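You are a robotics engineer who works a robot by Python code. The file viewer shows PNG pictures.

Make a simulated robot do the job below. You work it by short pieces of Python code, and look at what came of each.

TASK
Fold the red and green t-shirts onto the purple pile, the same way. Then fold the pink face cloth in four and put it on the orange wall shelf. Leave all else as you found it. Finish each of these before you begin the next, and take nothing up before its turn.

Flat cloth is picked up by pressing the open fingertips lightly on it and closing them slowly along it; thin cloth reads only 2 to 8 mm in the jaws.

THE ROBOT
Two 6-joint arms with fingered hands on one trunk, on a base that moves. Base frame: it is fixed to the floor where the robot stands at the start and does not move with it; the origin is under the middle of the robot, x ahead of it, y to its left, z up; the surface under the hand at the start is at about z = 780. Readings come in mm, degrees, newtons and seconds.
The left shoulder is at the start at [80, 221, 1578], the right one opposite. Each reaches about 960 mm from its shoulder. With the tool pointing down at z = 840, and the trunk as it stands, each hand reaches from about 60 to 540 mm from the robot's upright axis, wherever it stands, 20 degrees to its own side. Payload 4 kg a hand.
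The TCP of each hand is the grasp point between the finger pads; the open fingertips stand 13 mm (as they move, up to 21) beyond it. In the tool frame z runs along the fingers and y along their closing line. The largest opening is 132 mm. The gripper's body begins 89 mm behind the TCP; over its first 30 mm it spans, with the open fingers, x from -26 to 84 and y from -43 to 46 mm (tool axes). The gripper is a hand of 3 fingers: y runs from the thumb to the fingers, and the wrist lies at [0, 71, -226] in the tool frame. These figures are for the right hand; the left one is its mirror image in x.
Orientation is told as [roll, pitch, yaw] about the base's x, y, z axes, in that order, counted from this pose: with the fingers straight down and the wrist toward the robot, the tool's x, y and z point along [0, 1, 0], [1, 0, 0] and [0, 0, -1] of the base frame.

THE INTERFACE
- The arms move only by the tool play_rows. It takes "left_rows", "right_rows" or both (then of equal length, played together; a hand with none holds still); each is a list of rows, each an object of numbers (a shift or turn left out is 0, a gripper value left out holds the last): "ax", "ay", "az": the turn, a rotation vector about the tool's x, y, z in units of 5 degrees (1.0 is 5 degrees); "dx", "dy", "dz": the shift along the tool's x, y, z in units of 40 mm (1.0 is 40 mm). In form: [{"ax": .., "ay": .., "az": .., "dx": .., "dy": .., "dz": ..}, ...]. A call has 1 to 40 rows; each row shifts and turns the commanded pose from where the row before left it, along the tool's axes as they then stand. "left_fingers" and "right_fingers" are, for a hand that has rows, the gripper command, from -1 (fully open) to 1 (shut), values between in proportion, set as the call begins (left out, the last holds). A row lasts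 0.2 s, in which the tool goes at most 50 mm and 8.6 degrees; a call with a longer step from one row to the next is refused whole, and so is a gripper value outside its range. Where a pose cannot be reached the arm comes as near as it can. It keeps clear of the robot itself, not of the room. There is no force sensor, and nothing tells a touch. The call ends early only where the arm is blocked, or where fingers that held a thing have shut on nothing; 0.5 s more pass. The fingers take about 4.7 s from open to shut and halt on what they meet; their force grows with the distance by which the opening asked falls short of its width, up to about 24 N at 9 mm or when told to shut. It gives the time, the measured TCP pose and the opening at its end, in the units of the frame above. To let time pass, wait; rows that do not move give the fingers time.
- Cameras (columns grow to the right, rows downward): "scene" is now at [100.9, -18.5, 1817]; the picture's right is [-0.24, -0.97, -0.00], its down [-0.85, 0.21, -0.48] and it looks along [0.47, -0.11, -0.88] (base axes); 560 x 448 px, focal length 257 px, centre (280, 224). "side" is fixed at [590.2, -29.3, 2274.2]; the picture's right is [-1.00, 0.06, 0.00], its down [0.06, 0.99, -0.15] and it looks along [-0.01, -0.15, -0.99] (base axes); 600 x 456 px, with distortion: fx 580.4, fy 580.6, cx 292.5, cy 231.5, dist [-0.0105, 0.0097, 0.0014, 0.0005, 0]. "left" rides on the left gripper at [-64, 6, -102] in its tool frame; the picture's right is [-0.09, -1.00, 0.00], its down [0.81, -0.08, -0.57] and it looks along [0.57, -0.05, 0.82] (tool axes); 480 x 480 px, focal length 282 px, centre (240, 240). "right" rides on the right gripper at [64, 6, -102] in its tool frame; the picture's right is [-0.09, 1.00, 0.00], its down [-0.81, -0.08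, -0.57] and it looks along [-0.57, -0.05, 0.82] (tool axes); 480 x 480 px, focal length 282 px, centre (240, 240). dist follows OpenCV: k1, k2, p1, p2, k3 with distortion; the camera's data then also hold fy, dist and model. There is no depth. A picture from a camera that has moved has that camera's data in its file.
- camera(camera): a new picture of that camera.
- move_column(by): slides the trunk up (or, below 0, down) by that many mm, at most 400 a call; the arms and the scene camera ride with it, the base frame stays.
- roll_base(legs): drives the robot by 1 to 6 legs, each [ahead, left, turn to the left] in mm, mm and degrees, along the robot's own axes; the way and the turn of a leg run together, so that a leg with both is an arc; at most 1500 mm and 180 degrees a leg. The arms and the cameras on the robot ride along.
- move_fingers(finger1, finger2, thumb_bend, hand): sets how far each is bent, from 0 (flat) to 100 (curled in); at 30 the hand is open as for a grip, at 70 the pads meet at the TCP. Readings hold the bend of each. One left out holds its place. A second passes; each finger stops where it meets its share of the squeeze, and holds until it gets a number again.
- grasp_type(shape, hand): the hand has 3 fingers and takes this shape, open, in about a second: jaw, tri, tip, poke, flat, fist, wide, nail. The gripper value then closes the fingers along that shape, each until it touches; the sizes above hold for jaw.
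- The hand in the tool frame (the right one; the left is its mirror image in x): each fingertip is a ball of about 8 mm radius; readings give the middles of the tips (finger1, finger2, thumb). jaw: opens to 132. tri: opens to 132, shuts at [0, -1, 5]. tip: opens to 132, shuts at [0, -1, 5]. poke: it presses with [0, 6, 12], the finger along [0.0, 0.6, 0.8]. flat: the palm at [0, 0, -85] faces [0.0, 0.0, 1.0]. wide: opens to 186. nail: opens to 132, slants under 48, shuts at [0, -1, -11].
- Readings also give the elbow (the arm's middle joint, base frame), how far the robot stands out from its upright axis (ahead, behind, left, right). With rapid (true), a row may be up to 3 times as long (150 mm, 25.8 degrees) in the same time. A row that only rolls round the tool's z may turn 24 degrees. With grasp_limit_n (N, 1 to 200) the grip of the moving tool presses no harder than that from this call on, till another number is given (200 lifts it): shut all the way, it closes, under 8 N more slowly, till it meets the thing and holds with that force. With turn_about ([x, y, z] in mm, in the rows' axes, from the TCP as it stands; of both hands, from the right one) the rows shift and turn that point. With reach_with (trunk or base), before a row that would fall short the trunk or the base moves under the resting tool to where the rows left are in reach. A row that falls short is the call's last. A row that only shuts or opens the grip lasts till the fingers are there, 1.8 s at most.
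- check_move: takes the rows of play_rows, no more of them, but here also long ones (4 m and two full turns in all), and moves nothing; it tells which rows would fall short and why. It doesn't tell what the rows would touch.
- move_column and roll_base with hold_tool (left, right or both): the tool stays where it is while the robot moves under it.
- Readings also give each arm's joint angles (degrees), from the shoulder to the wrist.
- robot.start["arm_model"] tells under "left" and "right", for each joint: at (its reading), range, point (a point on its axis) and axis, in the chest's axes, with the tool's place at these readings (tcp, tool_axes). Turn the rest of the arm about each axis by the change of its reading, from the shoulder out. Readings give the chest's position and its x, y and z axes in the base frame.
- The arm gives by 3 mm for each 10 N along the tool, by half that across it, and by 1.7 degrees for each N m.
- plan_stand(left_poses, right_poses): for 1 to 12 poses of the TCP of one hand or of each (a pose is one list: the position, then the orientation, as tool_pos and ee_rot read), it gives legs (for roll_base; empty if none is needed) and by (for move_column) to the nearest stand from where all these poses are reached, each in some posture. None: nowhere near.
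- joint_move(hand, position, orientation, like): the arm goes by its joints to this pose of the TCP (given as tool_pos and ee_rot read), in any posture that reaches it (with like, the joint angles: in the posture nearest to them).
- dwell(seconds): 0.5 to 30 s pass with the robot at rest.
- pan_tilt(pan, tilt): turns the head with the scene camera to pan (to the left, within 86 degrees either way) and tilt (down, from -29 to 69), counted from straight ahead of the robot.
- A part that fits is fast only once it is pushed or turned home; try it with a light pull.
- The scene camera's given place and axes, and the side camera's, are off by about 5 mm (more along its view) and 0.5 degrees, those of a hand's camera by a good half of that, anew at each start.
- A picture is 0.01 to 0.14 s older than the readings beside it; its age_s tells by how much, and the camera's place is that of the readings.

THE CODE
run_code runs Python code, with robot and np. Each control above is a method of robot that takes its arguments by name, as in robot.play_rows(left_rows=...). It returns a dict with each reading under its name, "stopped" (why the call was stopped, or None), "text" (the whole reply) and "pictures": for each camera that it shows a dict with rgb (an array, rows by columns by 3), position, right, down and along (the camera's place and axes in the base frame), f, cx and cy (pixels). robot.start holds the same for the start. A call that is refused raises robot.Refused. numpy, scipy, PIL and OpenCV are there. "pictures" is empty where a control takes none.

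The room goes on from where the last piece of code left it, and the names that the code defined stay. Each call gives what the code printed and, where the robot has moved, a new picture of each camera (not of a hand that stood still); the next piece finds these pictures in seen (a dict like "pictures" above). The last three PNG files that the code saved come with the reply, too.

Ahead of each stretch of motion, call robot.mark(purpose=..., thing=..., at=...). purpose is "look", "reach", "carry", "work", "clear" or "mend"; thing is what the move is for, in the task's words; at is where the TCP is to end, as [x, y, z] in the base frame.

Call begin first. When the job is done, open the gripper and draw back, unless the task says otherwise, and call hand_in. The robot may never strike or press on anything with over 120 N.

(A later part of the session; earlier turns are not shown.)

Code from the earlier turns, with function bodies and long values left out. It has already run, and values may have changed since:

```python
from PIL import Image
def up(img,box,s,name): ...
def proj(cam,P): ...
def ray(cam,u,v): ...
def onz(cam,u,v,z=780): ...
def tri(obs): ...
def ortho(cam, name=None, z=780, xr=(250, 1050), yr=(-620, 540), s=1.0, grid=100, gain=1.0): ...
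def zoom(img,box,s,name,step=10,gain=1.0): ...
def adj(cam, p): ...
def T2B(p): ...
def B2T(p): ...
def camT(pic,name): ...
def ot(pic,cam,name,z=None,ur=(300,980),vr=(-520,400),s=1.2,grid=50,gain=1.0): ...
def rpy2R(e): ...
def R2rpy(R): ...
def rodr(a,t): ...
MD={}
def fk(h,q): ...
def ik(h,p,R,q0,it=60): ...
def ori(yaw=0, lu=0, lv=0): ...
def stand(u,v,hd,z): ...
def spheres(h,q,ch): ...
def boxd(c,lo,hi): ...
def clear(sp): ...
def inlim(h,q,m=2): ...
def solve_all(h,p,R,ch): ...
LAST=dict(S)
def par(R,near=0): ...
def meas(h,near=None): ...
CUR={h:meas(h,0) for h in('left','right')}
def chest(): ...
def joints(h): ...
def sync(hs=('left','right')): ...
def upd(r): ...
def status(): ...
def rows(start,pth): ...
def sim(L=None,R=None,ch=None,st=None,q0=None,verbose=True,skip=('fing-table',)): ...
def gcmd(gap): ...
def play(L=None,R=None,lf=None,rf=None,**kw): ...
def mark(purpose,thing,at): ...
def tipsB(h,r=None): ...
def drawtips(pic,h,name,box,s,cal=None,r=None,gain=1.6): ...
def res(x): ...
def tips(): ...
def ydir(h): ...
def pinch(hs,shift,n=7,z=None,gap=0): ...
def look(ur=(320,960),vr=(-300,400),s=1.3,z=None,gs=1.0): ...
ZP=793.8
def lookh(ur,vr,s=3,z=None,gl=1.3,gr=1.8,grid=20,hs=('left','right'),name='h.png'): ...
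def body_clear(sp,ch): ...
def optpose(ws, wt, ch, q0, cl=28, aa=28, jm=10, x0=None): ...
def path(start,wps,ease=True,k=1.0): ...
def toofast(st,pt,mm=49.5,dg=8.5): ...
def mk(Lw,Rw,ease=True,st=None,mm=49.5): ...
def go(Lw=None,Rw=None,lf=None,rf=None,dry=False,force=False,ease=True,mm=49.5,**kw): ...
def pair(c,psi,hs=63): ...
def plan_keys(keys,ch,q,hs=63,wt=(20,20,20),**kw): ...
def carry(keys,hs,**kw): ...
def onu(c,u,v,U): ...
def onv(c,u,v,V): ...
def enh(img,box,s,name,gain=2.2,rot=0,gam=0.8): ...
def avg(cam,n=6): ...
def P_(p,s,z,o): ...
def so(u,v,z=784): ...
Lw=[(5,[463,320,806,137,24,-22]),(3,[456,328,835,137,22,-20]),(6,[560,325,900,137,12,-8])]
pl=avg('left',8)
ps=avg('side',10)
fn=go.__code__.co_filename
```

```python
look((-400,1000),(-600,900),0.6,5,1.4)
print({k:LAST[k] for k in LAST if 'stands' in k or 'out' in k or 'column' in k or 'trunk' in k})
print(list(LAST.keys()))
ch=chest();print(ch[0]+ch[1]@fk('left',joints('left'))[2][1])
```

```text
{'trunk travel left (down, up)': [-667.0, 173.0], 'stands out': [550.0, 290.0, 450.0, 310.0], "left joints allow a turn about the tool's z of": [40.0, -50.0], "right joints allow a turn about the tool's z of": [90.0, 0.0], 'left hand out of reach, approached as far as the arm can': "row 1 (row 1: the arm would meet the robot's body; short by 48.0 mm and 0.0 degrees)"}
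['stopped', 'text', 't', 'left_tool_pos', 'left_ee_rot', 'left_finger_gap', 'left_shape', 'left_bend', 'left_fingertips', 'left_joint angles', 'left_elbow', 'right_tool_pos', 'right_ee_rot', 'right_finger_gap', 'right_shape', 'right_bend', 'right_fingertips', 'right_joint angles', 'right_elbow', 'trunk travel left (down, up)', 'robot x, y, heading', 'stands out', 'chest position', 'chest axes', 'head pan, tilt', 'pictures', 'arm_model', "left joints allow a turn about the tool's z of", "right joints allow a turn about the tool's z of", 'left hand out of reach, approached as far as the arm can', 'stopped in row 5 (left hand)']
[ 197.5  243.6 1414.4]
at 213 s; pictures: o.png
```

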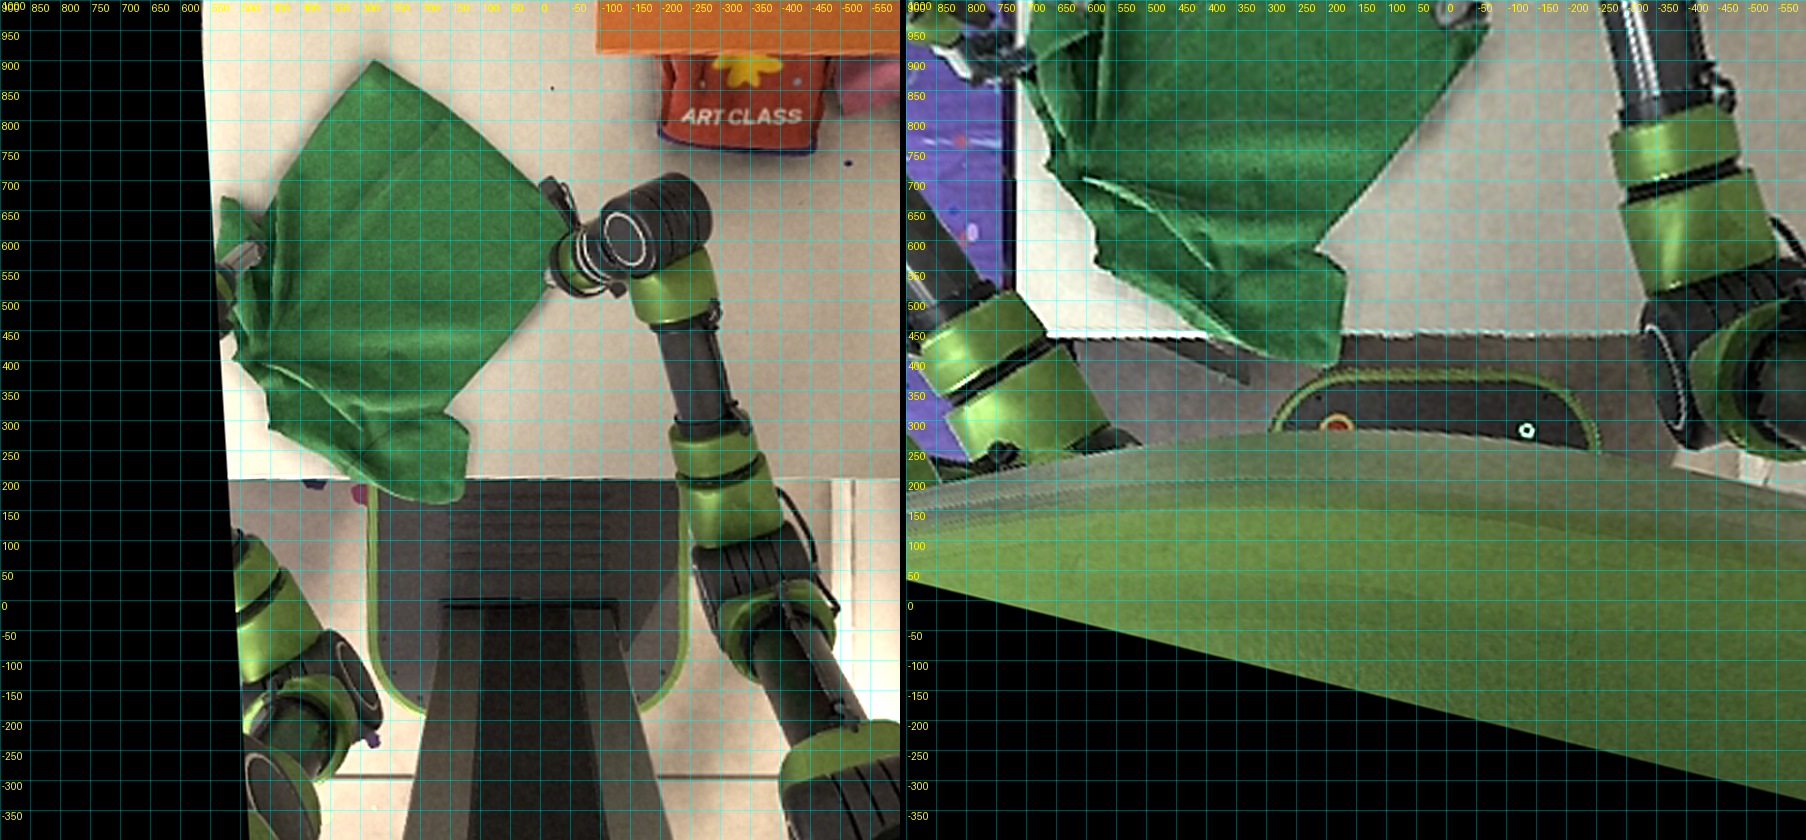

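```python
import time
KH=[((681,96,795),50,(138,0,0),(-50,0,0)),
((590,175,1000),45,(130,15,0),(-52,20,10)),
((480,290,1240),33,(120,30,0),(-60,40,20)),
((540,185,1080),30,(120,20,0),(-60,25,10)),
((610,65,930),30,(120,10,0),(-60,10,5)),
((674,-53,805),30,(118,0,0),(-70,0,0))]
for b in [(118,24,0,1414),(60,100,0,1414),(60,100,0,1500),(60,180,-10,1450),(60,220,-20,1450)]:
    t0=time.time();print(b)
    plan_keys(KH,stand(*b),{h:joints(h) for h in('left','right')},hs=150)
    print(round(time.time()-t0))
```

```text
(118, 24, 0, 1414)
[777. 211. 795. 138.   0.   0.] [585. -19. 795. -51.   1.   0.] 0.0 [  1.  24.  61.  31. -58. 126.] [ -16.   10.   82.   38. -105.   72.]
[ 696.  281. 1000.  130.   15.    0.] [ 484.   69. 1000.  -52.   20.   10.] 0.0 [ 13.   9. 114.  38. -87. 124.] [ -34.   -5.  132.   39. -105.   96.]
[ 606.  372. 1240.  123.   35.  -11.] [ 354.  208. 1240.  -56.   -8.   28.] 0.1 [  42.   22.  137.   78. -105.  135.] [ -48.   25.  137.   65. -105.  153.]
[ 670.  260. 1080.  120.   20.    0.] [ 410.  110. 1080.  -62.   -1.   20.] 0.1 [ 12.  11. 126.  42. -99. 123.] [ -34.    1.  137.   60. -105.  128.]
[740. 140. 930. 120.  10.   0.] [480. -10. 930. -61.  11.   5.] 0.0 [ -6.  15.  95.  32. -77. 124.] [ -21.  -11.  126.   42. -105.   92.]
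[804.  22. 805. 118.   0.   0.] [ 544. -128.  805.  -71.    1.   -0.] 0.0 [-16.  41.  35.  36. -51. 117.] [  -0.   -3.   98.   39. -105.   78.]
3
(60, 100, 0, 1414)
[777. 211. 795. 138.   0.   0.] [585. -19. 795. -54.   5.  -1.] 0.0 [ -6.  39.  35.  32. -45. 127.] [  -6.   13.   77.   34. -105.   63.]
[ 696.  281. 1000.  130.   15.    0.] [ 484.   69. 1000.  -56.   26.   12.] 0.0 [  2.  16. 105.  31. -80. 130.] [ -16.   -7.  132.   44. -105.   82.]
[ 606.  372. 1240.  122.   33.   -4.] [ 354.  208. 1240. -105.   21.   17.] 165.7 [  22.   25.  137.   57. -105.  135.] [ -59.   21.  155.    5. -112.  163.]
[ 670.  260. 1080.  120.   20.    0.] [ 410.  110. 1080.  -66.    6.   32.] 0.0 [ -0.  17. 117.  34. -91. 128.] [ -11.   -5.  137.   75. -105.  111.]
[740. 140. 930. 120.  10.   0.] [480. -10. 930. -66.  19.   5.] 0.0 [-13.  26.  79.  28. -69. 128.] [  -5.  -11.  125.   42. -105.   79.]
[804.  22. 805. 123.  22.  -4.] [ 544. -128.  805.  -75.    6.   -2.] 0.0 [-23.  49.  12.  74. -18.  76.] [  10.    3.   91.   36. -105.   70.]
5
(60, 100, 0, 1500)
[777. 211. 795. 143.  21.   2.] [585. -19. 795. -50.   0.   0.] 0.1 [ -9.  39.  12. 107. -15.  46.] [ -5.  23.  48.  32. -95.  51.]
[ 696.  281. 1000.  141.   40.    3.] [ 484.   69. 1000.  -52.   20.   10.] 0.0 [ -1.  -3. 101.  42. -33. 110.] [ -17.   -7.  119.   42. -103.   74.]
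[ 606.  372. 1240.  120.   30.    0.] [ 354.  208. 1240. -104.   13.    5.] 44.6 [  19.   14.  134.   49. -101.  123.] [ -58.   13.  146.    6. -109.  162.]
[ 670.  260. 1080.  120.   20.    0.] [ 410.  110. 1080.  -59.   21.   10.] 0.0 [ -0.  10. 110.  34. -80. 120.] [ -30.  -12.  137.   39. -100.   97.]
[740. 140. 930. 120.  10.   0.] [480. -10. 930. -61.  11.   5.] 0.0 [-13.  25.  65.  32. -57. 120.] [  -5.   -8.  108.   41. -105.   71.]
[804.  22. 805. 139.  18.   3.] [ 544. -128.  805.  -70.    1.   -0.] 341.2 [-26.  41.  16. 104.  -3.  57.] [ 10.  10.  68.  34. -98.  59.]
6
(60, 180, -10, 1450)
[777. 211. 795. 138.   0.   0.] [585. -19. 795. -50.   0.   0.] 0.0 [ -3.  36.  35.  30. -39. 133.] [  -8.   27.   50.   29. -105.   48.]
[ 696.  281. 1000.  130.   15.    0.] [ 484.   69. 1000.  -58.   29.   10.] 0.0 [  3.   9. 108.  26. -73. 135.] [ -14.   -8.  126.   44. -105.   68.]
[ 606.  372. 1240.  118.   23.  -17.] [ 354.  208. 1240.  -58.   -8.   41.] 0.1 [  29.   19.  137.   65. -105.  144.] [ -22.   12.  137.   95. -105.  135.]
[ 670.  260. 1080.  120.   20.    0.] [ 410.  110. 1080.  -69.   21.   29.] 0.0 [  0.  10. 121.  27. -84. 132.] [  -9.  -12.  137.   70. -105.   89.]
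[740. 140. 930. 120.  10.   0.] [480. -10. 930. -68.  22.   2.] 0.0 [-11.  22.  79.  24. -62. 134.] [  -4.   -8.  117.   40. -105.   66.]
[804.  22. 805. 122.  13.  -2.] [ 544. -128.  805.  -77.   11.   -3.] 107.6 [-19.  48.  12.  60. -17.  95.] [  8.   9.  78.  34. -98.  57.]
3
(60, 220, -20, 1450)
[777. 211. 795. 138.   0.   0.] [585. -19. 795. -50.   0.   0.] 0.0 [  4.  28.  49.  25. -43. 140.] [-14.  40.  26.  27. -97.  40.]
[ 696.  281. 1000.  130.   15.    0.] [ 484.   69. 1000.  -60.   32.    9.] 0.0 [ 10.   4. 113.  24. -73. 138.] [ -18.   -4.  121.   45. -105.   63.]
[ 606.  372. 1240.  116.   17.  -26.] [ 354.  208. 1240.  -61.    3.   45.] 0.1 [  42.   18.  137.   76. -105.  150.] [ -23.   10.  137.   97. -105.  125.]
[ 670.  260. 1080.  120.   20.    0.] [ 410.  110. 1080.  -70.   30.   21.] 0.0 [  7.   6. 126.  25. -84. 135.] [ -16.  -10.  137.   62. -105.   82.]
[740. 140. 930. 120.  10.   0.] [480. -10. 930. -69.  24.   1.] 0.0 [ -4.  18.  85.  22. -62. 138.] [ -10.   -3.  111.   40. -105.   63.]
[804.  22. 805. 123.  21.  -8.] [ 544. -128.  805.  -70.    0.    0.] 0.0 [-12.  45.  12.  95. -13.  60.] [  -0.   28.   50.   31. -104.   51.]
5
at 213 s; pictures: none, as the robot has not moved
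```

```python
mark('reach','green t-shirt',[772,206,795])
go([(9,[762,205,850,134,0,0])],None);status()
ot(avg('left',4),'left','a.png',786,(700,840),(140,290),6,20,gain=1.4)
ot(avg('right',4),'right','b.png',786,(520,670),(-70,70),6,20,gain=1.9)
```

```text
left step 40 mm 2.4 deg; ikerr 0.2; joint margin 30 (j4 row 0); clear (121, 'cam-back', 8) dq 8.0 q end [  1.  21.  75.  30. -69. 128.]
arm-arm (172, 'palm-cam', 7)
left [762.1 205.  849.3 134.2  -0.   -0.3] err [ 0.1  0.  -0.7  0.2 -0.  -0.3] gap 35.1 q [  2.  20.  76.  31. -70. 128.]
right [598.8 -41.3 864.  -52.    8.1  -4.2] err [ 0.8  0.7 -1.  -0.   0.1 -0.2] gap 35.5 q [ -16.    7.   98.   33. -111.   77.]
t 216.1 chest [ 123.   21. 1414.] base [118.  24.] 0.0
at 216 s; pictures: scene, left, side, a.png, b.png
```

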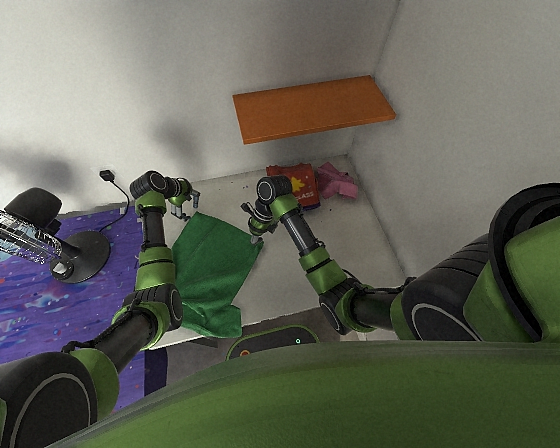

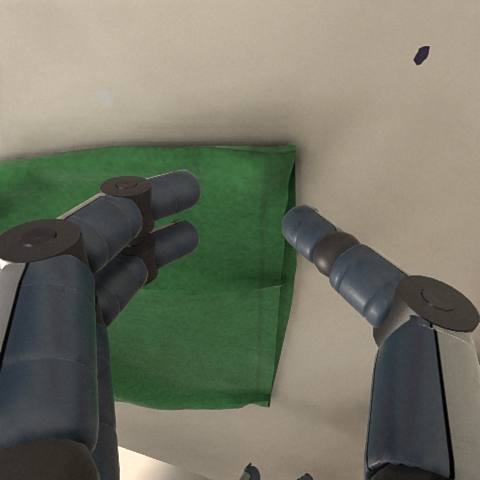

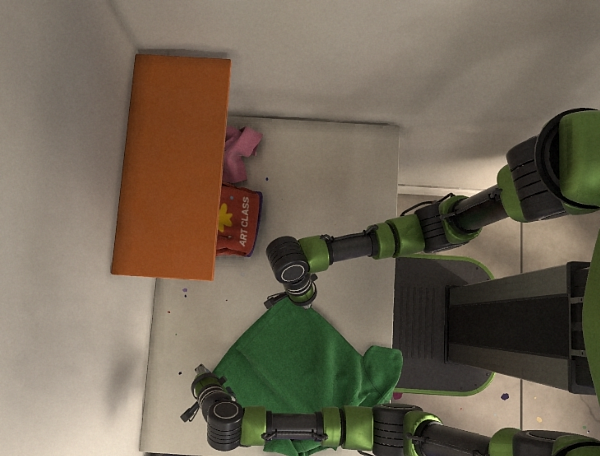

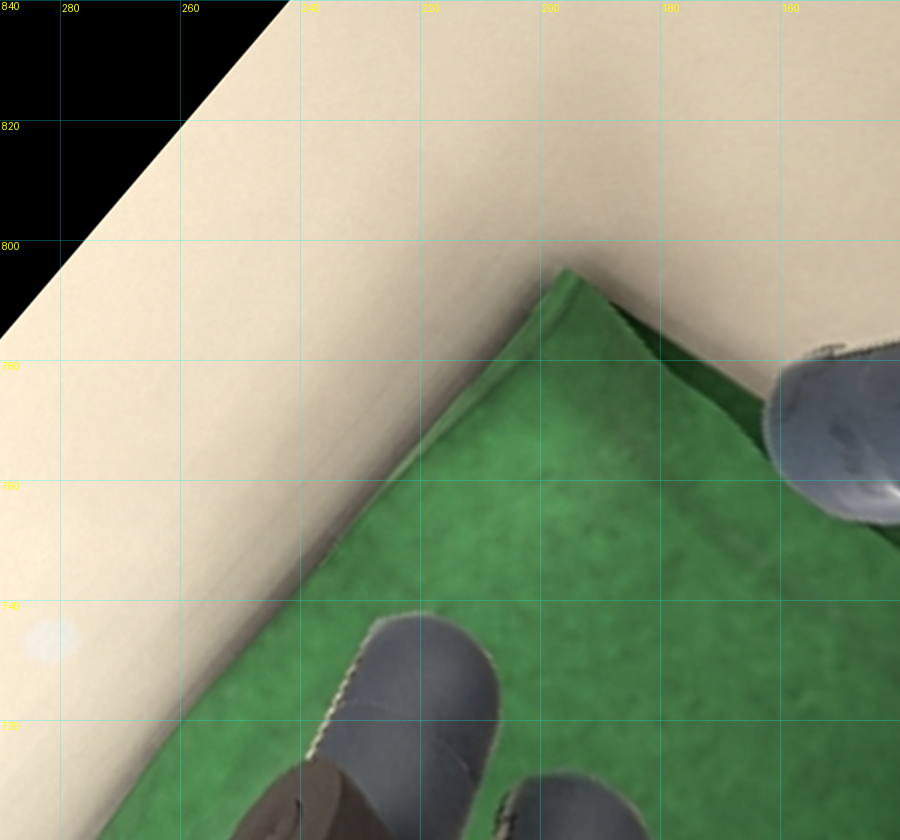

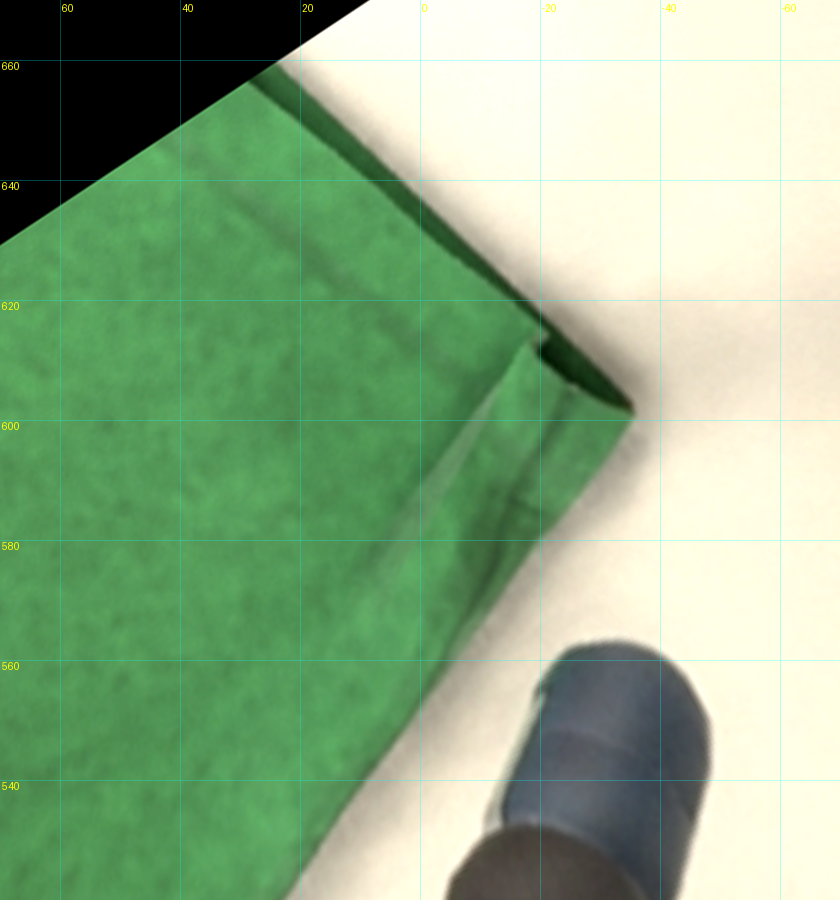

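```python
Lw=[(4,[763.5,206.5,808,138,0,0]),(3,[763.5,206.5,ZP])];Rw=[(4,[585,-6,810,-44,0,0]),(3,[585,-6,ZP])]
if go(Lw,Rw,dry=True):
    go(Lw,Rw);status()
    pinch(['left','right'],{'left':12,'right':-12},n=8);status();tips()
    mark('work','green t-shirt',[606,372,1240])
    go([(5,[745,228,850,135,4,0])],[(5,[562,10,850,-47,4,2])]);status();tips()
```

```text
left step 14 mm 1.4 deg; ikerr 0.2; joint margin 43 (j5 row 2); clear (73, 'palm-table', 6) dq 3.0 q end [  1.  22.  65.  31. -59. 127.]
right step 23 mm 4.1 deg; ikerr 0.1; joint margin 4 (j4 row 0); clear (73, 'palm-table', 6) dq 6.0 q end [ -18.   12.   78.   37. -108.   68.]
arm-arm (147, 'palm-cam', 3)
left step 14 mm 1.4 deg; ikerr 0.2; joint margin 43 (j5 row 2); clear (73, 'palm-table', 6) dq 3.0 q end [  1.  22.  65.  31. -59. 127.]
right step 23 mm 4.1 deg; ikerr 0.1; joint margin 4 (j4 row 0); clear (73, 'palm-table', 6) dq 6.0 q end [ -18.   12.   78.   37. -108.   68.]
arm-arm (147, 'palm-cam', 3)
left [763.3 206.5 795.9 138.4  -0.    0.1] err [-0.2 -0.   2.1  0.4 -0.   0.1] gap 35.5 q [  1.  21.  66.  30. -59. 128.]
right [586.3  -5.6 795.9 -43.9   0.4   0. ] err [1.3 0.4 2.1 0.1 0.4 0. ] gap 35.5 q [ -18.   12.   79.   37. -108.   68.]
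t 217.8 chest [ 122.   20. 1415.] base [118.  24.] 0.0
left step 3 mm 0.0 deg; ikerr 0.0; joint margin 45 (j5 row 0); clear (73, 'palm-table', 0) dq 0.0 q end [  2.  20.  67.  31. -60. 126.]
right step 3 mm 0.0 deg; ikerr 0.0; joint margin 8 (j4 row 0); clear (73, 'palm-table', 0) dq 0.0 q end [ -19.   12.   79.   37. -107.   69.]
arm-arm (147, 'palm-cam', 0)
left [755.4 214.9 795.8 138.4  -0.    0.1] err [ 0.9  0.3  2.   0.4 -0.   0.1] gap 0.0 q [  2.  20.  68.  31. -60. 127.]
right [577.8   2.9 795.2 -43.9   0.2   0.1] err [1.5 0.6 1.4 0.1 0.2 0.1] gap 0.4 q [ -20.   11.   80.   37. -107.   70.]
t 220.2 chest [ 122.   20. 1414.] base [118.  24.] 0.0
left [[-11.1, 3.3, 5.4], [12.1, 4.4, 6.0], [0.2, -10.4, 3.9]] [72.0, 72.0, 68.0]
right [[12.8, 6.7, 3.2], [-11.5, 6.2, 4.7], [0.3, -6.9, 2.8]] [71.0, 71.0, 72.0]
left step 17 mm 1.5 deg; ikerr 0.1; joint margin 46 (j5 row 0); clear (79, 'palm-table', 0) dq 4.0 q end [  4.  16.  82.  32. -68. 126.]
right step 17 mm 1.6 deg; ikerr 0.1; joint margin 6 (j4 row 4); clear (79, 'palm-table', 0) dq 5.0 q end [ -21.    7.   95.   40. -109.   77.]
arm-arm (148, 'palm-cam', 0)
left [745.  228.  849.8 135.3   3.7   0.2] err [-0.  -0.  -0.2  0.3 -0.3  0.2] gap 0.0 q [  4.  15.  83.  32. -69. 126.]
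right [562.1  10.3 848.9 -47.1   3.8   1.6] err [ 0.1  0.3 -1.1 -0.1 -0.2 -0.4] gap 0.0 q [ -21.    6.   95.   39. -109.   78.]
t 221.9 chest [ 123.   21. 1414.] base [118.  24.] 0.0
left [[-11.1, 3.3, 5.4], [12.2, 3.4, 5.0], [0.2, -10.4, 3.9]] [72.0, 72.0, 68.0]
right [[12.5, 5.2, 3.3], [-11.5, 6.2, 4.7], [0.7, -5.7, 2.9]] [72.0, 71.0, 72.0]
at 222 s; pictures: scene, right, left, side
```

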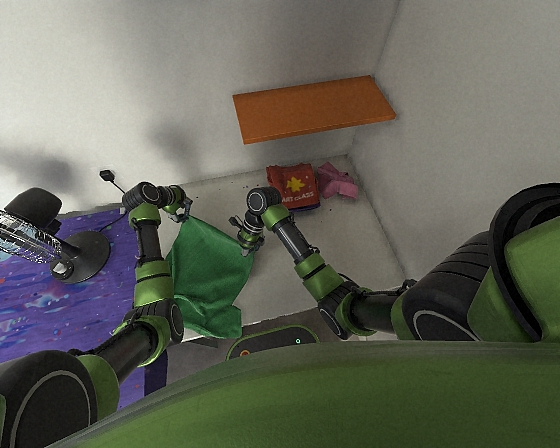

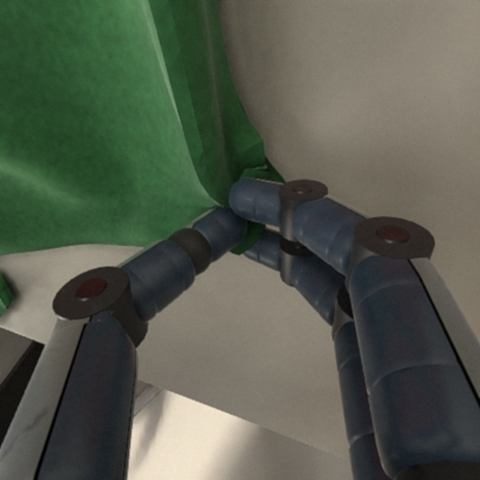

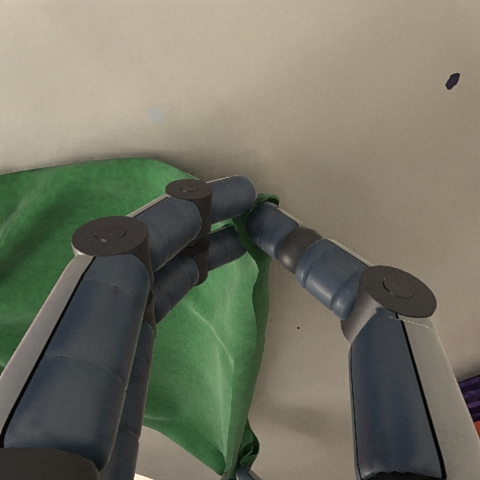

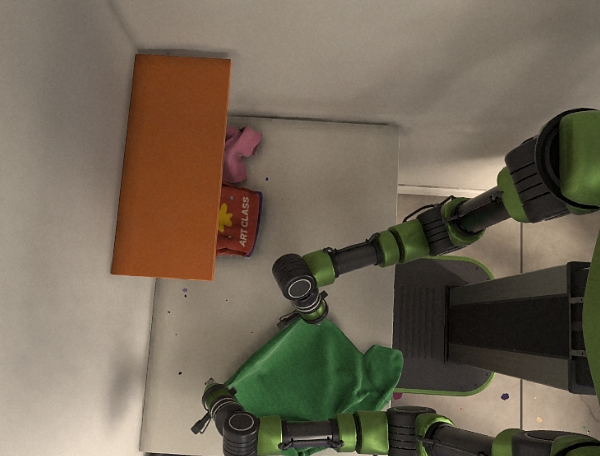

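```python
enh(avg('left',4)['rgb'],(160,130,360,480),3,'l.png',1.7)
enh(avg('right',4)['rgb'],(120,0,360,300),3,'r.png',2.2)
print(np.linalg.norm(CUR['left'][:3]-CUR['right'][:3]))
```

```text
284.6278271708513
at 222 s; pictures: l.png, r.png
```

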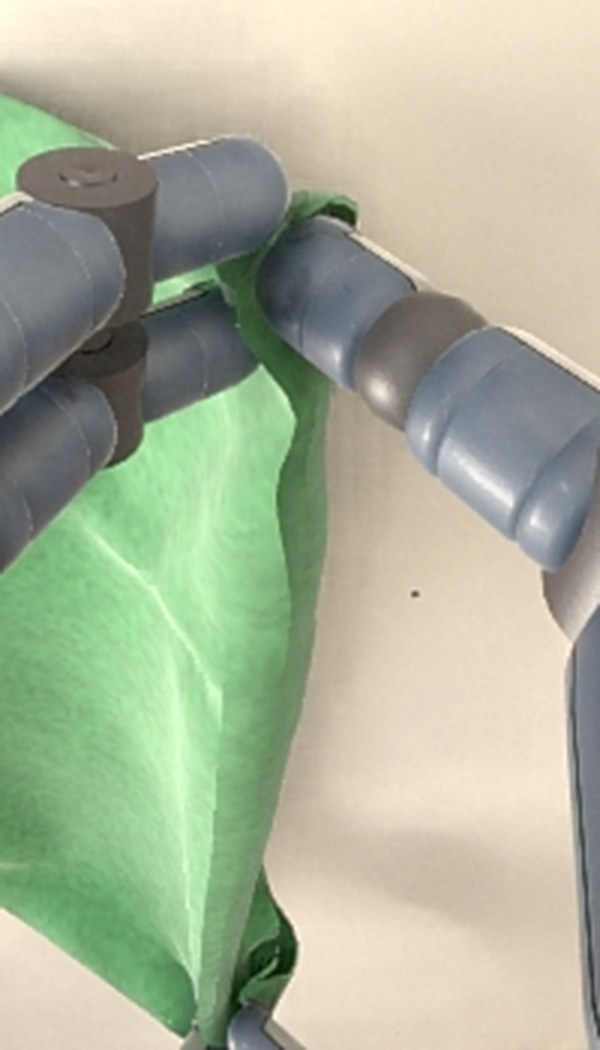

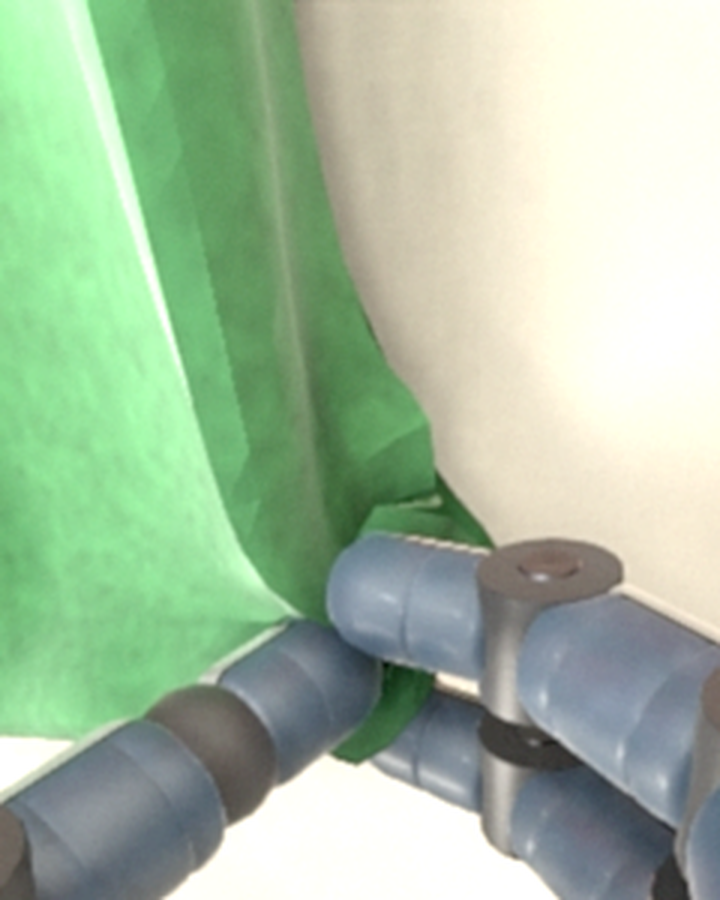

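```python
K=[(6,(600,170,985),46,(131,14,0),(-53,16,9)),
(6,(540,230,1130),39,(126,26,-5),(-58,8,20)),
(6,(500,268,1245),35,(123,35,-10),(-57,-3,28))]
if carry(K,142,dry=True):
    carry(K,142);status();tips()
```

```text
left step 33 mm 2.5 deg; ikerr 0.1; joint margin 9 (j2 row 17); clear (135, 'palm-table', 0) dq 6.0 q end [  37.   23.  138.   74. -105.  136.]
right step 35 mm 3.5 deg; ikerr 0.1; joint margin 6 (j4 row 13); clear (115, 'wrist-shelf', 0) dq 7.0 q end [ -44.   26.  139.   65. -108.  151.]
arm-arm (77, 'upper-fing', 17)
left step 33 mm 2.5 deg; ikerr 0.1; joint margin 9 (j2 row 17); clear (135, 'palm-table', 0) dq 6.0 q end [  37.   23.  138.   74. -105.  136.]
right step 35 mm 3.5 deg; ikerr 0.1; joint margin 6 (j4 row 13); clear (115, 'wrist-shelf', 0) dq 7.0 q end [ -44.   26.  139.   65. -108.  151.]
arm-arm (77, 'upper-fing', 17)
left [ 616.9  350.  1244.3  123.3   34.7  -10. ] err [ 0.6  0.5 -0.7  0.3 -0.3  0. ] gap 0.0 q [  38.   23.  138.   74. -105.  137.]
right [ 384.6  188.6 1242.8  -57.    -3.1   28.1] err [ 0.9  2.  -2.2 -0.  -0.1  0.1] gap 0.0 q [ -45.   26.  139.   64. -108.  151.]
t 226.2 chest [ 122.   22. 1414.] base [118.  24.] 0.0
left [[-11.1, 3.3, 5.4], [11.8, 3.3, 3.9], [0.2, -10.4, 3.9]] [72.0, 72.0, 68.0]
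right [[12.5, 5.2, 3.3], [-11.5, 6.2, 4.7], [0.5, -4.9, 3.2]] [72.0, 71.0, 72.0]
at 226 s; pictures: scene, right, left, side
```

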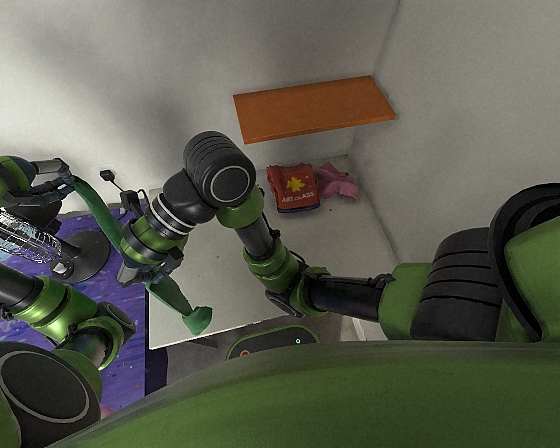

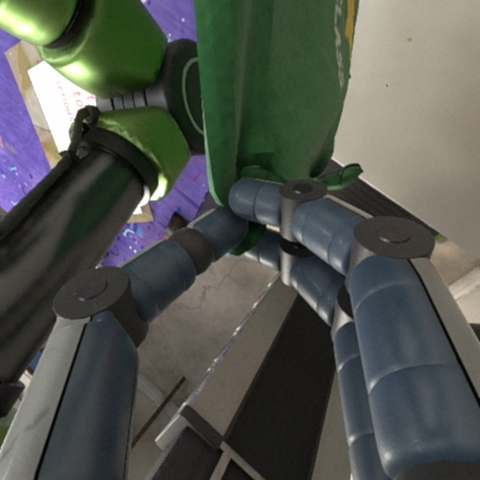

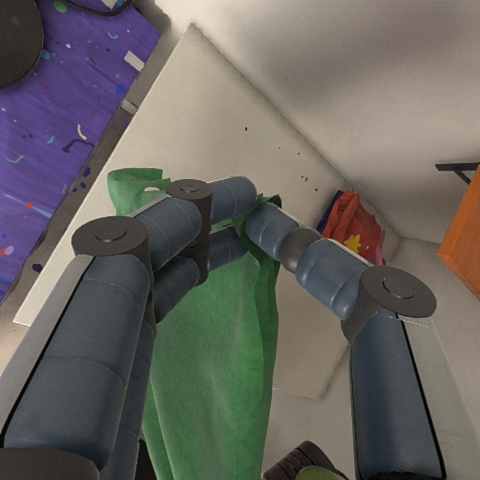

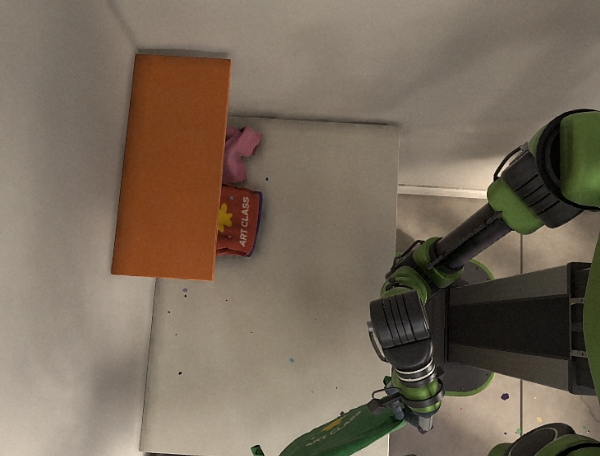

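```python
PH={c:avg(c,6) for c in('side','scene','left','right')}
I=Image.new('RGB',(1900,1500))
for c,box,s,g,pos in[('side',(230,360,440,456),4,2.0,(0,0)),('scene',(40,150,240,360),4,2.2,(0,400)),('right',(160,0,400,260),3,2.2,(900,0)),('left',(80,150,320,380),3,1.5,(900,800))]:
    enh(PH[c]['rgb'],box,s,'t.png',g);I.paste(Image.open('t.png'),pos)
import os;os.remove('t.png');I.save('o.png')
```

```text
at 229 s; pictures: o.png
```

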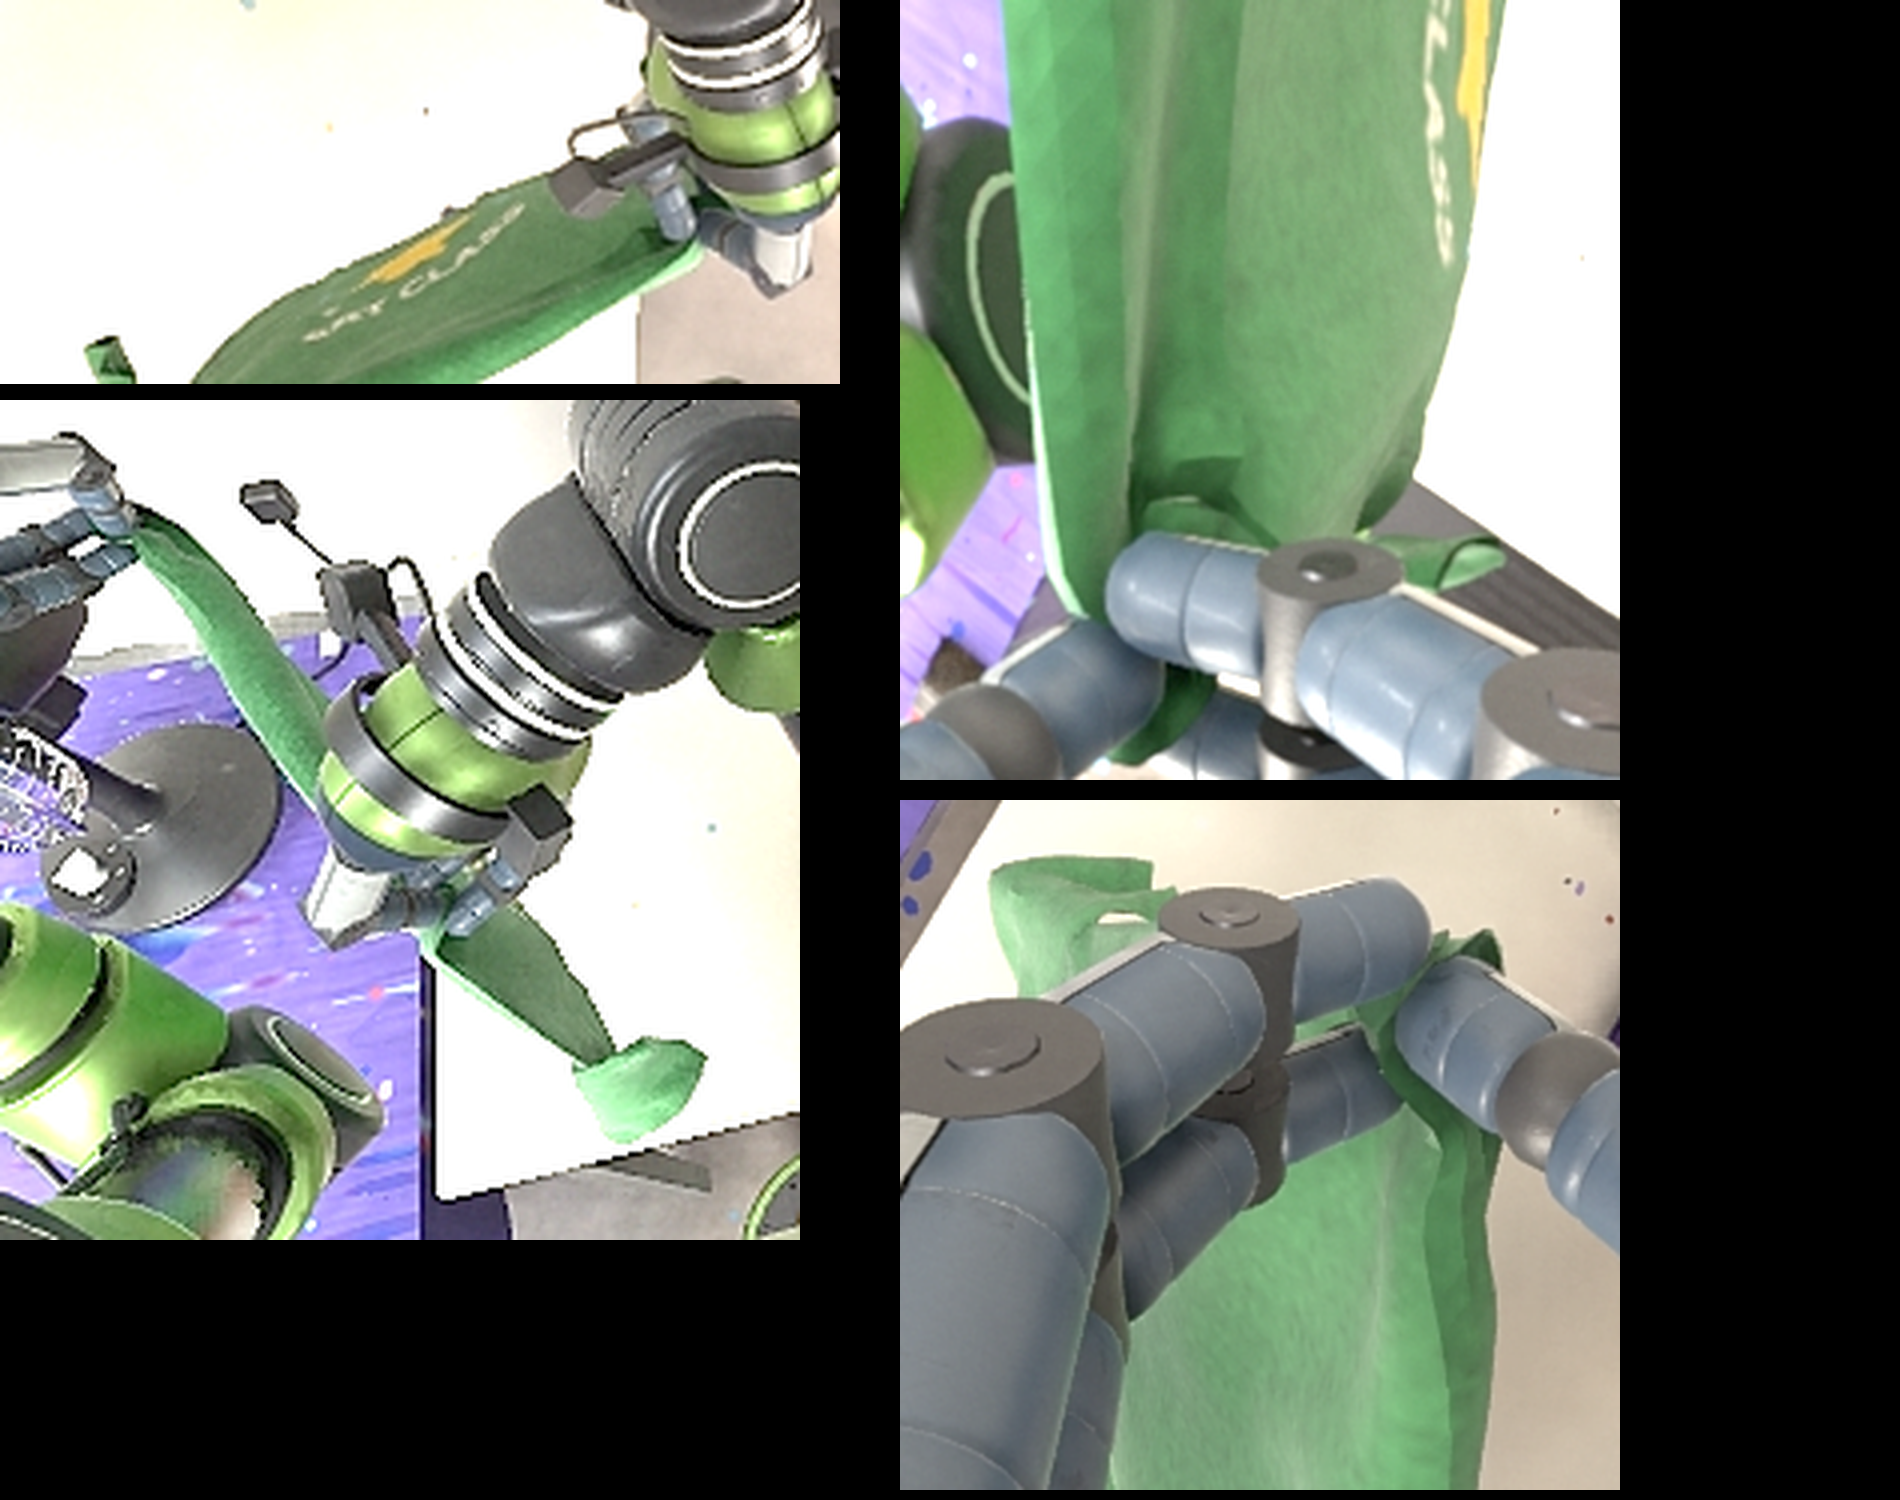

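```python
KH=[((505,325,1232),27,(120,32,-10),(-58,-3,30)),
((518,305,1195),25,(120,28,-8),(-60,-3,28)),
((560,215,1105),24,(118,20,0),(-62,5,18)),
((615,95,965),24,(116,10,0),(-62,8,6)),
((675,-40,808),24,(114,0,0),(-66,0,0))]
_=plan_keys(KH,chest(),{h:joints(h) for h in('left','right')},hs=142)
```

```text
[ 632.  389. 1232.  122.   35.  -11.] [ 378.  261. 1232.  -58.   -3.   30.] 0.0 [  41.   24.  130.   77. -105.  130.] [ -52.   27.  130.   56. -100.  146.]
[ 647.  365. 1195.  122.   31.   -9.] [ 389.  245. 1195.  -60.   -3.   28.] 0.0 [  35.   21.  130.   69. -105.  128.] [-50.  22. 130.  55. -99. 143.]
[ 690.  273. 1105.  118.   20.    0.] [ 430.  157. 1105.  -62.    5.   18.] 0.0 [  13.   17.  123.   44. -103.  123.] [ -42.    9.  134.   50. -105.  130.]
[745. 153. 965. 116.  10.   0.] [485.  37. 965. -63.   9.   7.] 0.0 [ -3.  18.  97.  34. -84. 122.] [ -27.   -5.  126.   44. -105.  104.]
[805.  18. 808. 114.   0.   0.] [545. -98. 808. -67.   1.  -0.] 0.0 [-16.  43.  31.  38. -53. 112.] [  -5.   -1.   97.   39. -105.   79.]
at 229 s; pictures: none, as the robot has not moved
```

```python
K=[(4,(505,325,1240),27,(122,35,-11),(-58,-3,30)),
(3,(514,312,1205),25,(122,31,-9),(-60,-3,28)),
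(3,(538,262,1160),24,(120,26,-5),(-61,0,24)),
(3,(566,200,1100),24,(118,20,0),(-62,5,18))]
if carry(K,142,dry=True):
    mark('work','green t-shirt',[805,18,808]);carry(K,142);status()
look((280,860),(-80,440),1.6,788,1.3)
```

```text
left step 38 mm 3.4 deg; ikerr 0.1; joint margin 9 (j4 row 6); clear (217, 'cam-back', 12) dq 6.0 q end [  11.   17.  122.   42. -101.  123.]
right step 38 mm 3.3 deg; ikerr 0.1; joint margin 8 (j4 row 0); clear (214, 'upper-table', 12) dq 4.0 q end [ -40.    8.  134.   52. -105.  129.]
arm-arm (34, 'upper-fing', 5)
left step 38 mm 3.4 deg; ikerr 0.1; joint margin 9 (j4 row 6); clear (217, 'cam-back', 12) dq 6.0 q end [  11.   17.  122.   42. -101.  123.]
right step 38 mm 3.3 deg; ikerr 0.1; joint margin 8 (j4 row 0); clear (214, 'upper-table', 12) dq 4.0 q end [ -40.    8.  134.   52. -105.  129.]
arm-arm (34, 'upper-fing', 5)
left [ 696.2  258.1 1099.   118.    19.8   -0.1] err [ 0.5  0.3 -1.   0.  -0.2 -0.1] gap 0.0 q [  11.   17.  123.   43. -101.  124.]
right [ 436.6  143.7 1097.9  -61.8    4.7   18. ] err [ 0.4  1.4 -2.1  0.2 -0.3 -0. ] gap 0.0 q [ -40.    8.  134.   51. -105.  129.]
t 232.2 chest [ 122.   21. 1414.] base [118.  24.] 0.0
at 233 s; pictures: scene, right, left, side, o.png
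```

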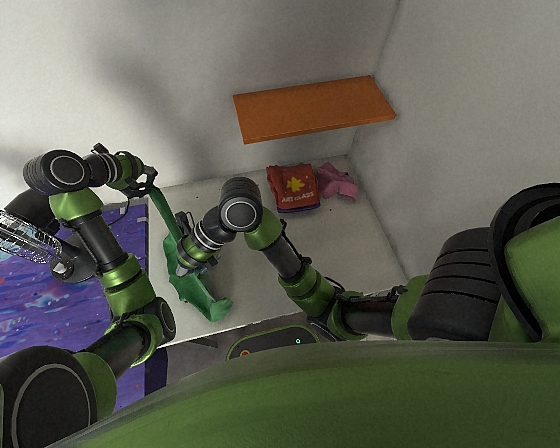

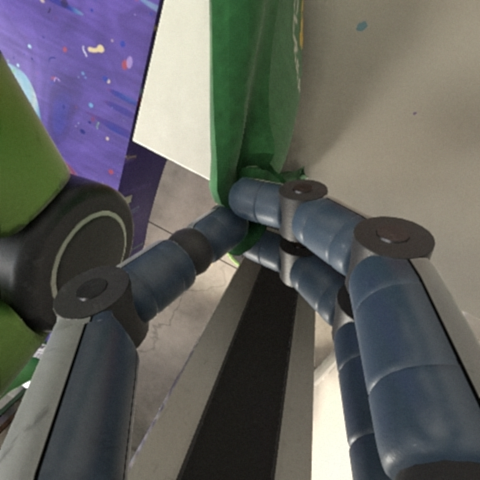

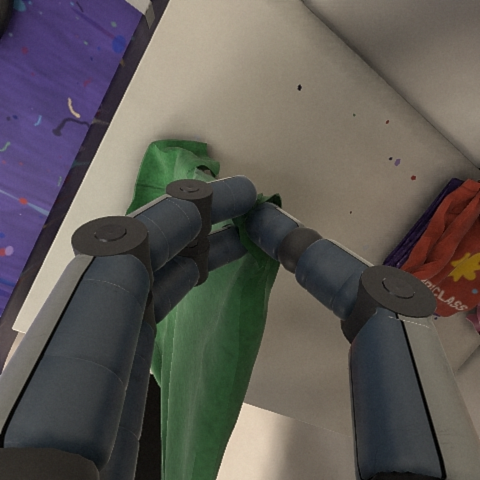

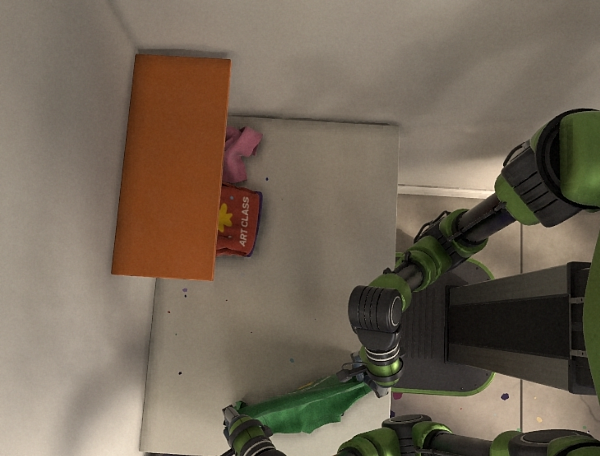

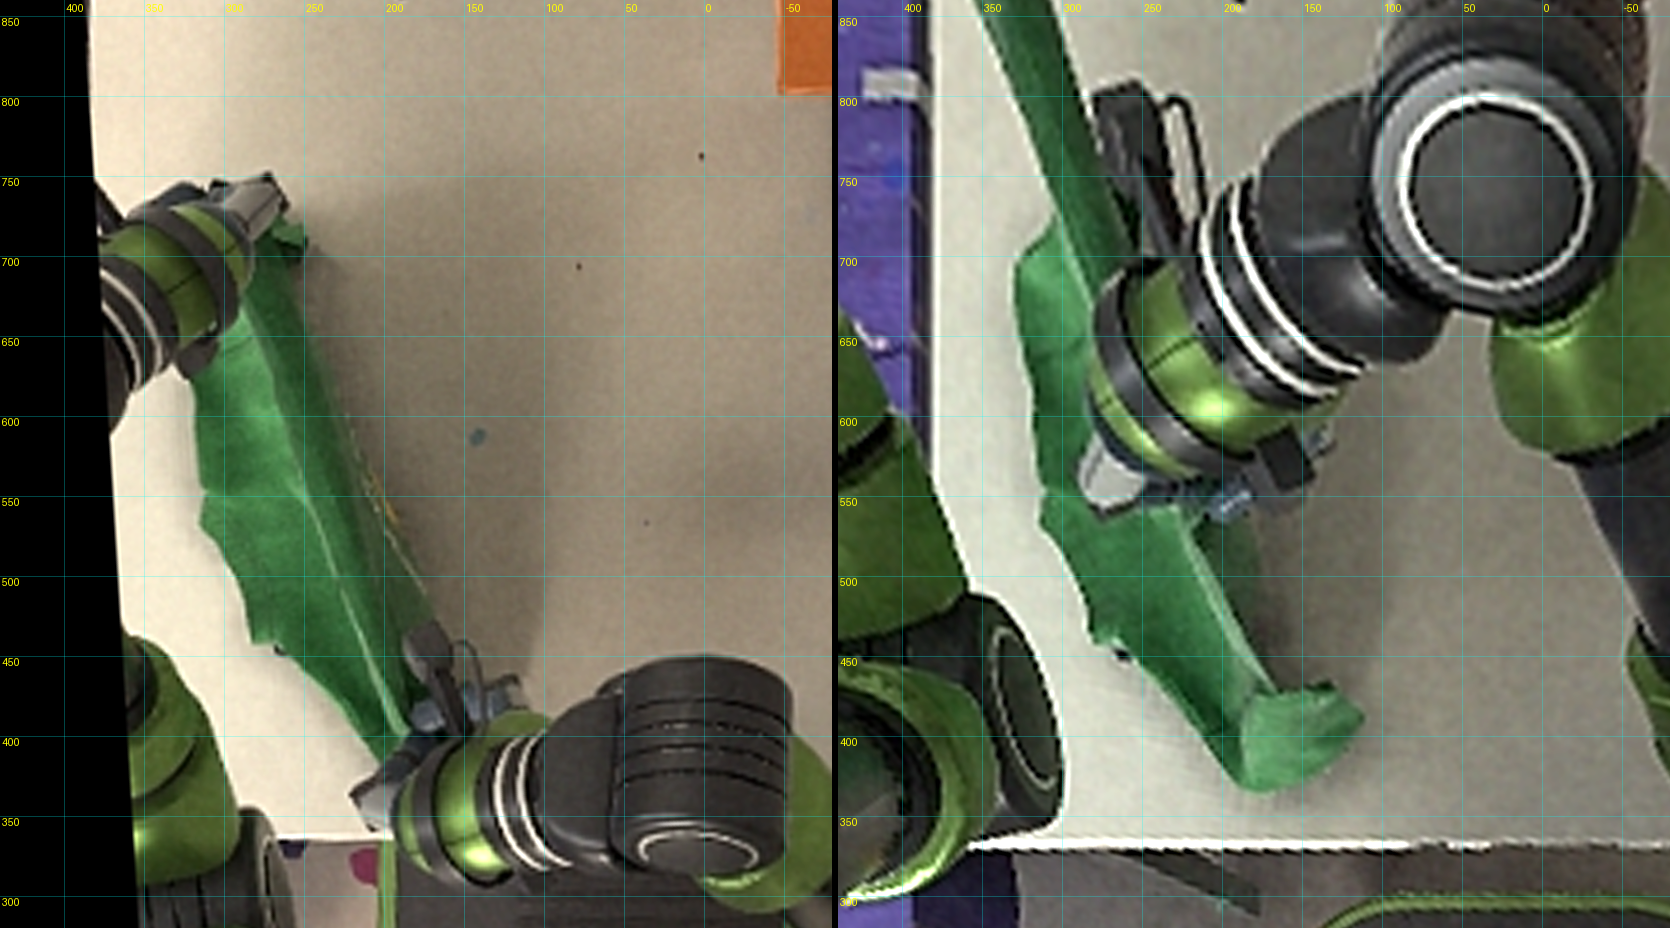

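```python
K=[(5,(612,100,985),24,(116,11,-3),(-62,9,7)),
(5,(660,-10,862),24,(114,5,-8),(-66,3,0))]
if carry(K,142,dry=True):
    carry(K,142);status()
look((280,900),(-160,420),1.55,788,1.3)
```

```text
left step 45 mm 2.5 deg; ikerr 0.0; joint margin 15 (j4 row 0); clear (89, 'cam-back', 9) dq 10.0 q end [-11.  28.  63.  43. -65. 115.]
right step 45 mm 3.1 deg; ikerr 0.0; joint margin 7 (j4 row 7); clear (141, 'palm-table', 9) dq 6.0 q end [ -11.   -4.  108.   41. -108.   87.]
arm-arm (70, 'fore-fing', 0)
left step 45 mm 2.5 deg; ikerr 0.0; joint margin 15 (j4 row 0); clear (89, 'cam-back', 9) dq 10.0 q end [-11.  28.  63.  43. -65. 115.]
right step 45 mm 3.1 deg; ikerr 0.0; joint margin 7 (j4 row 7); clear (141, 'palm-table', 9) dq 6.0 q end [ -11.   -4.  108.   41. -108.   87.]
arm-arm (70, 'fore-fing', 0)
left [790.8  47.5 861.3 114.4   5.   -7.8] err [ 1.1 -0.2 -0.7  0.4 -0.   0.2] gap 0.0 q [-10.  28.  65.  42. -65. 115.]
right [531.2 -67.  860.9 -66.3   3.   -0.2] err [ 0.9  0.8 -1.1 -0.3  0.  -0.2] gap 0.0 q [ -11.   -4.  109.   40. -107.   88.]
t 236.5 chest [ 123.   20. 1414.] base [118.  24.] 0.0
at 237 s; pictures: scene, right, left, side, o.png
```

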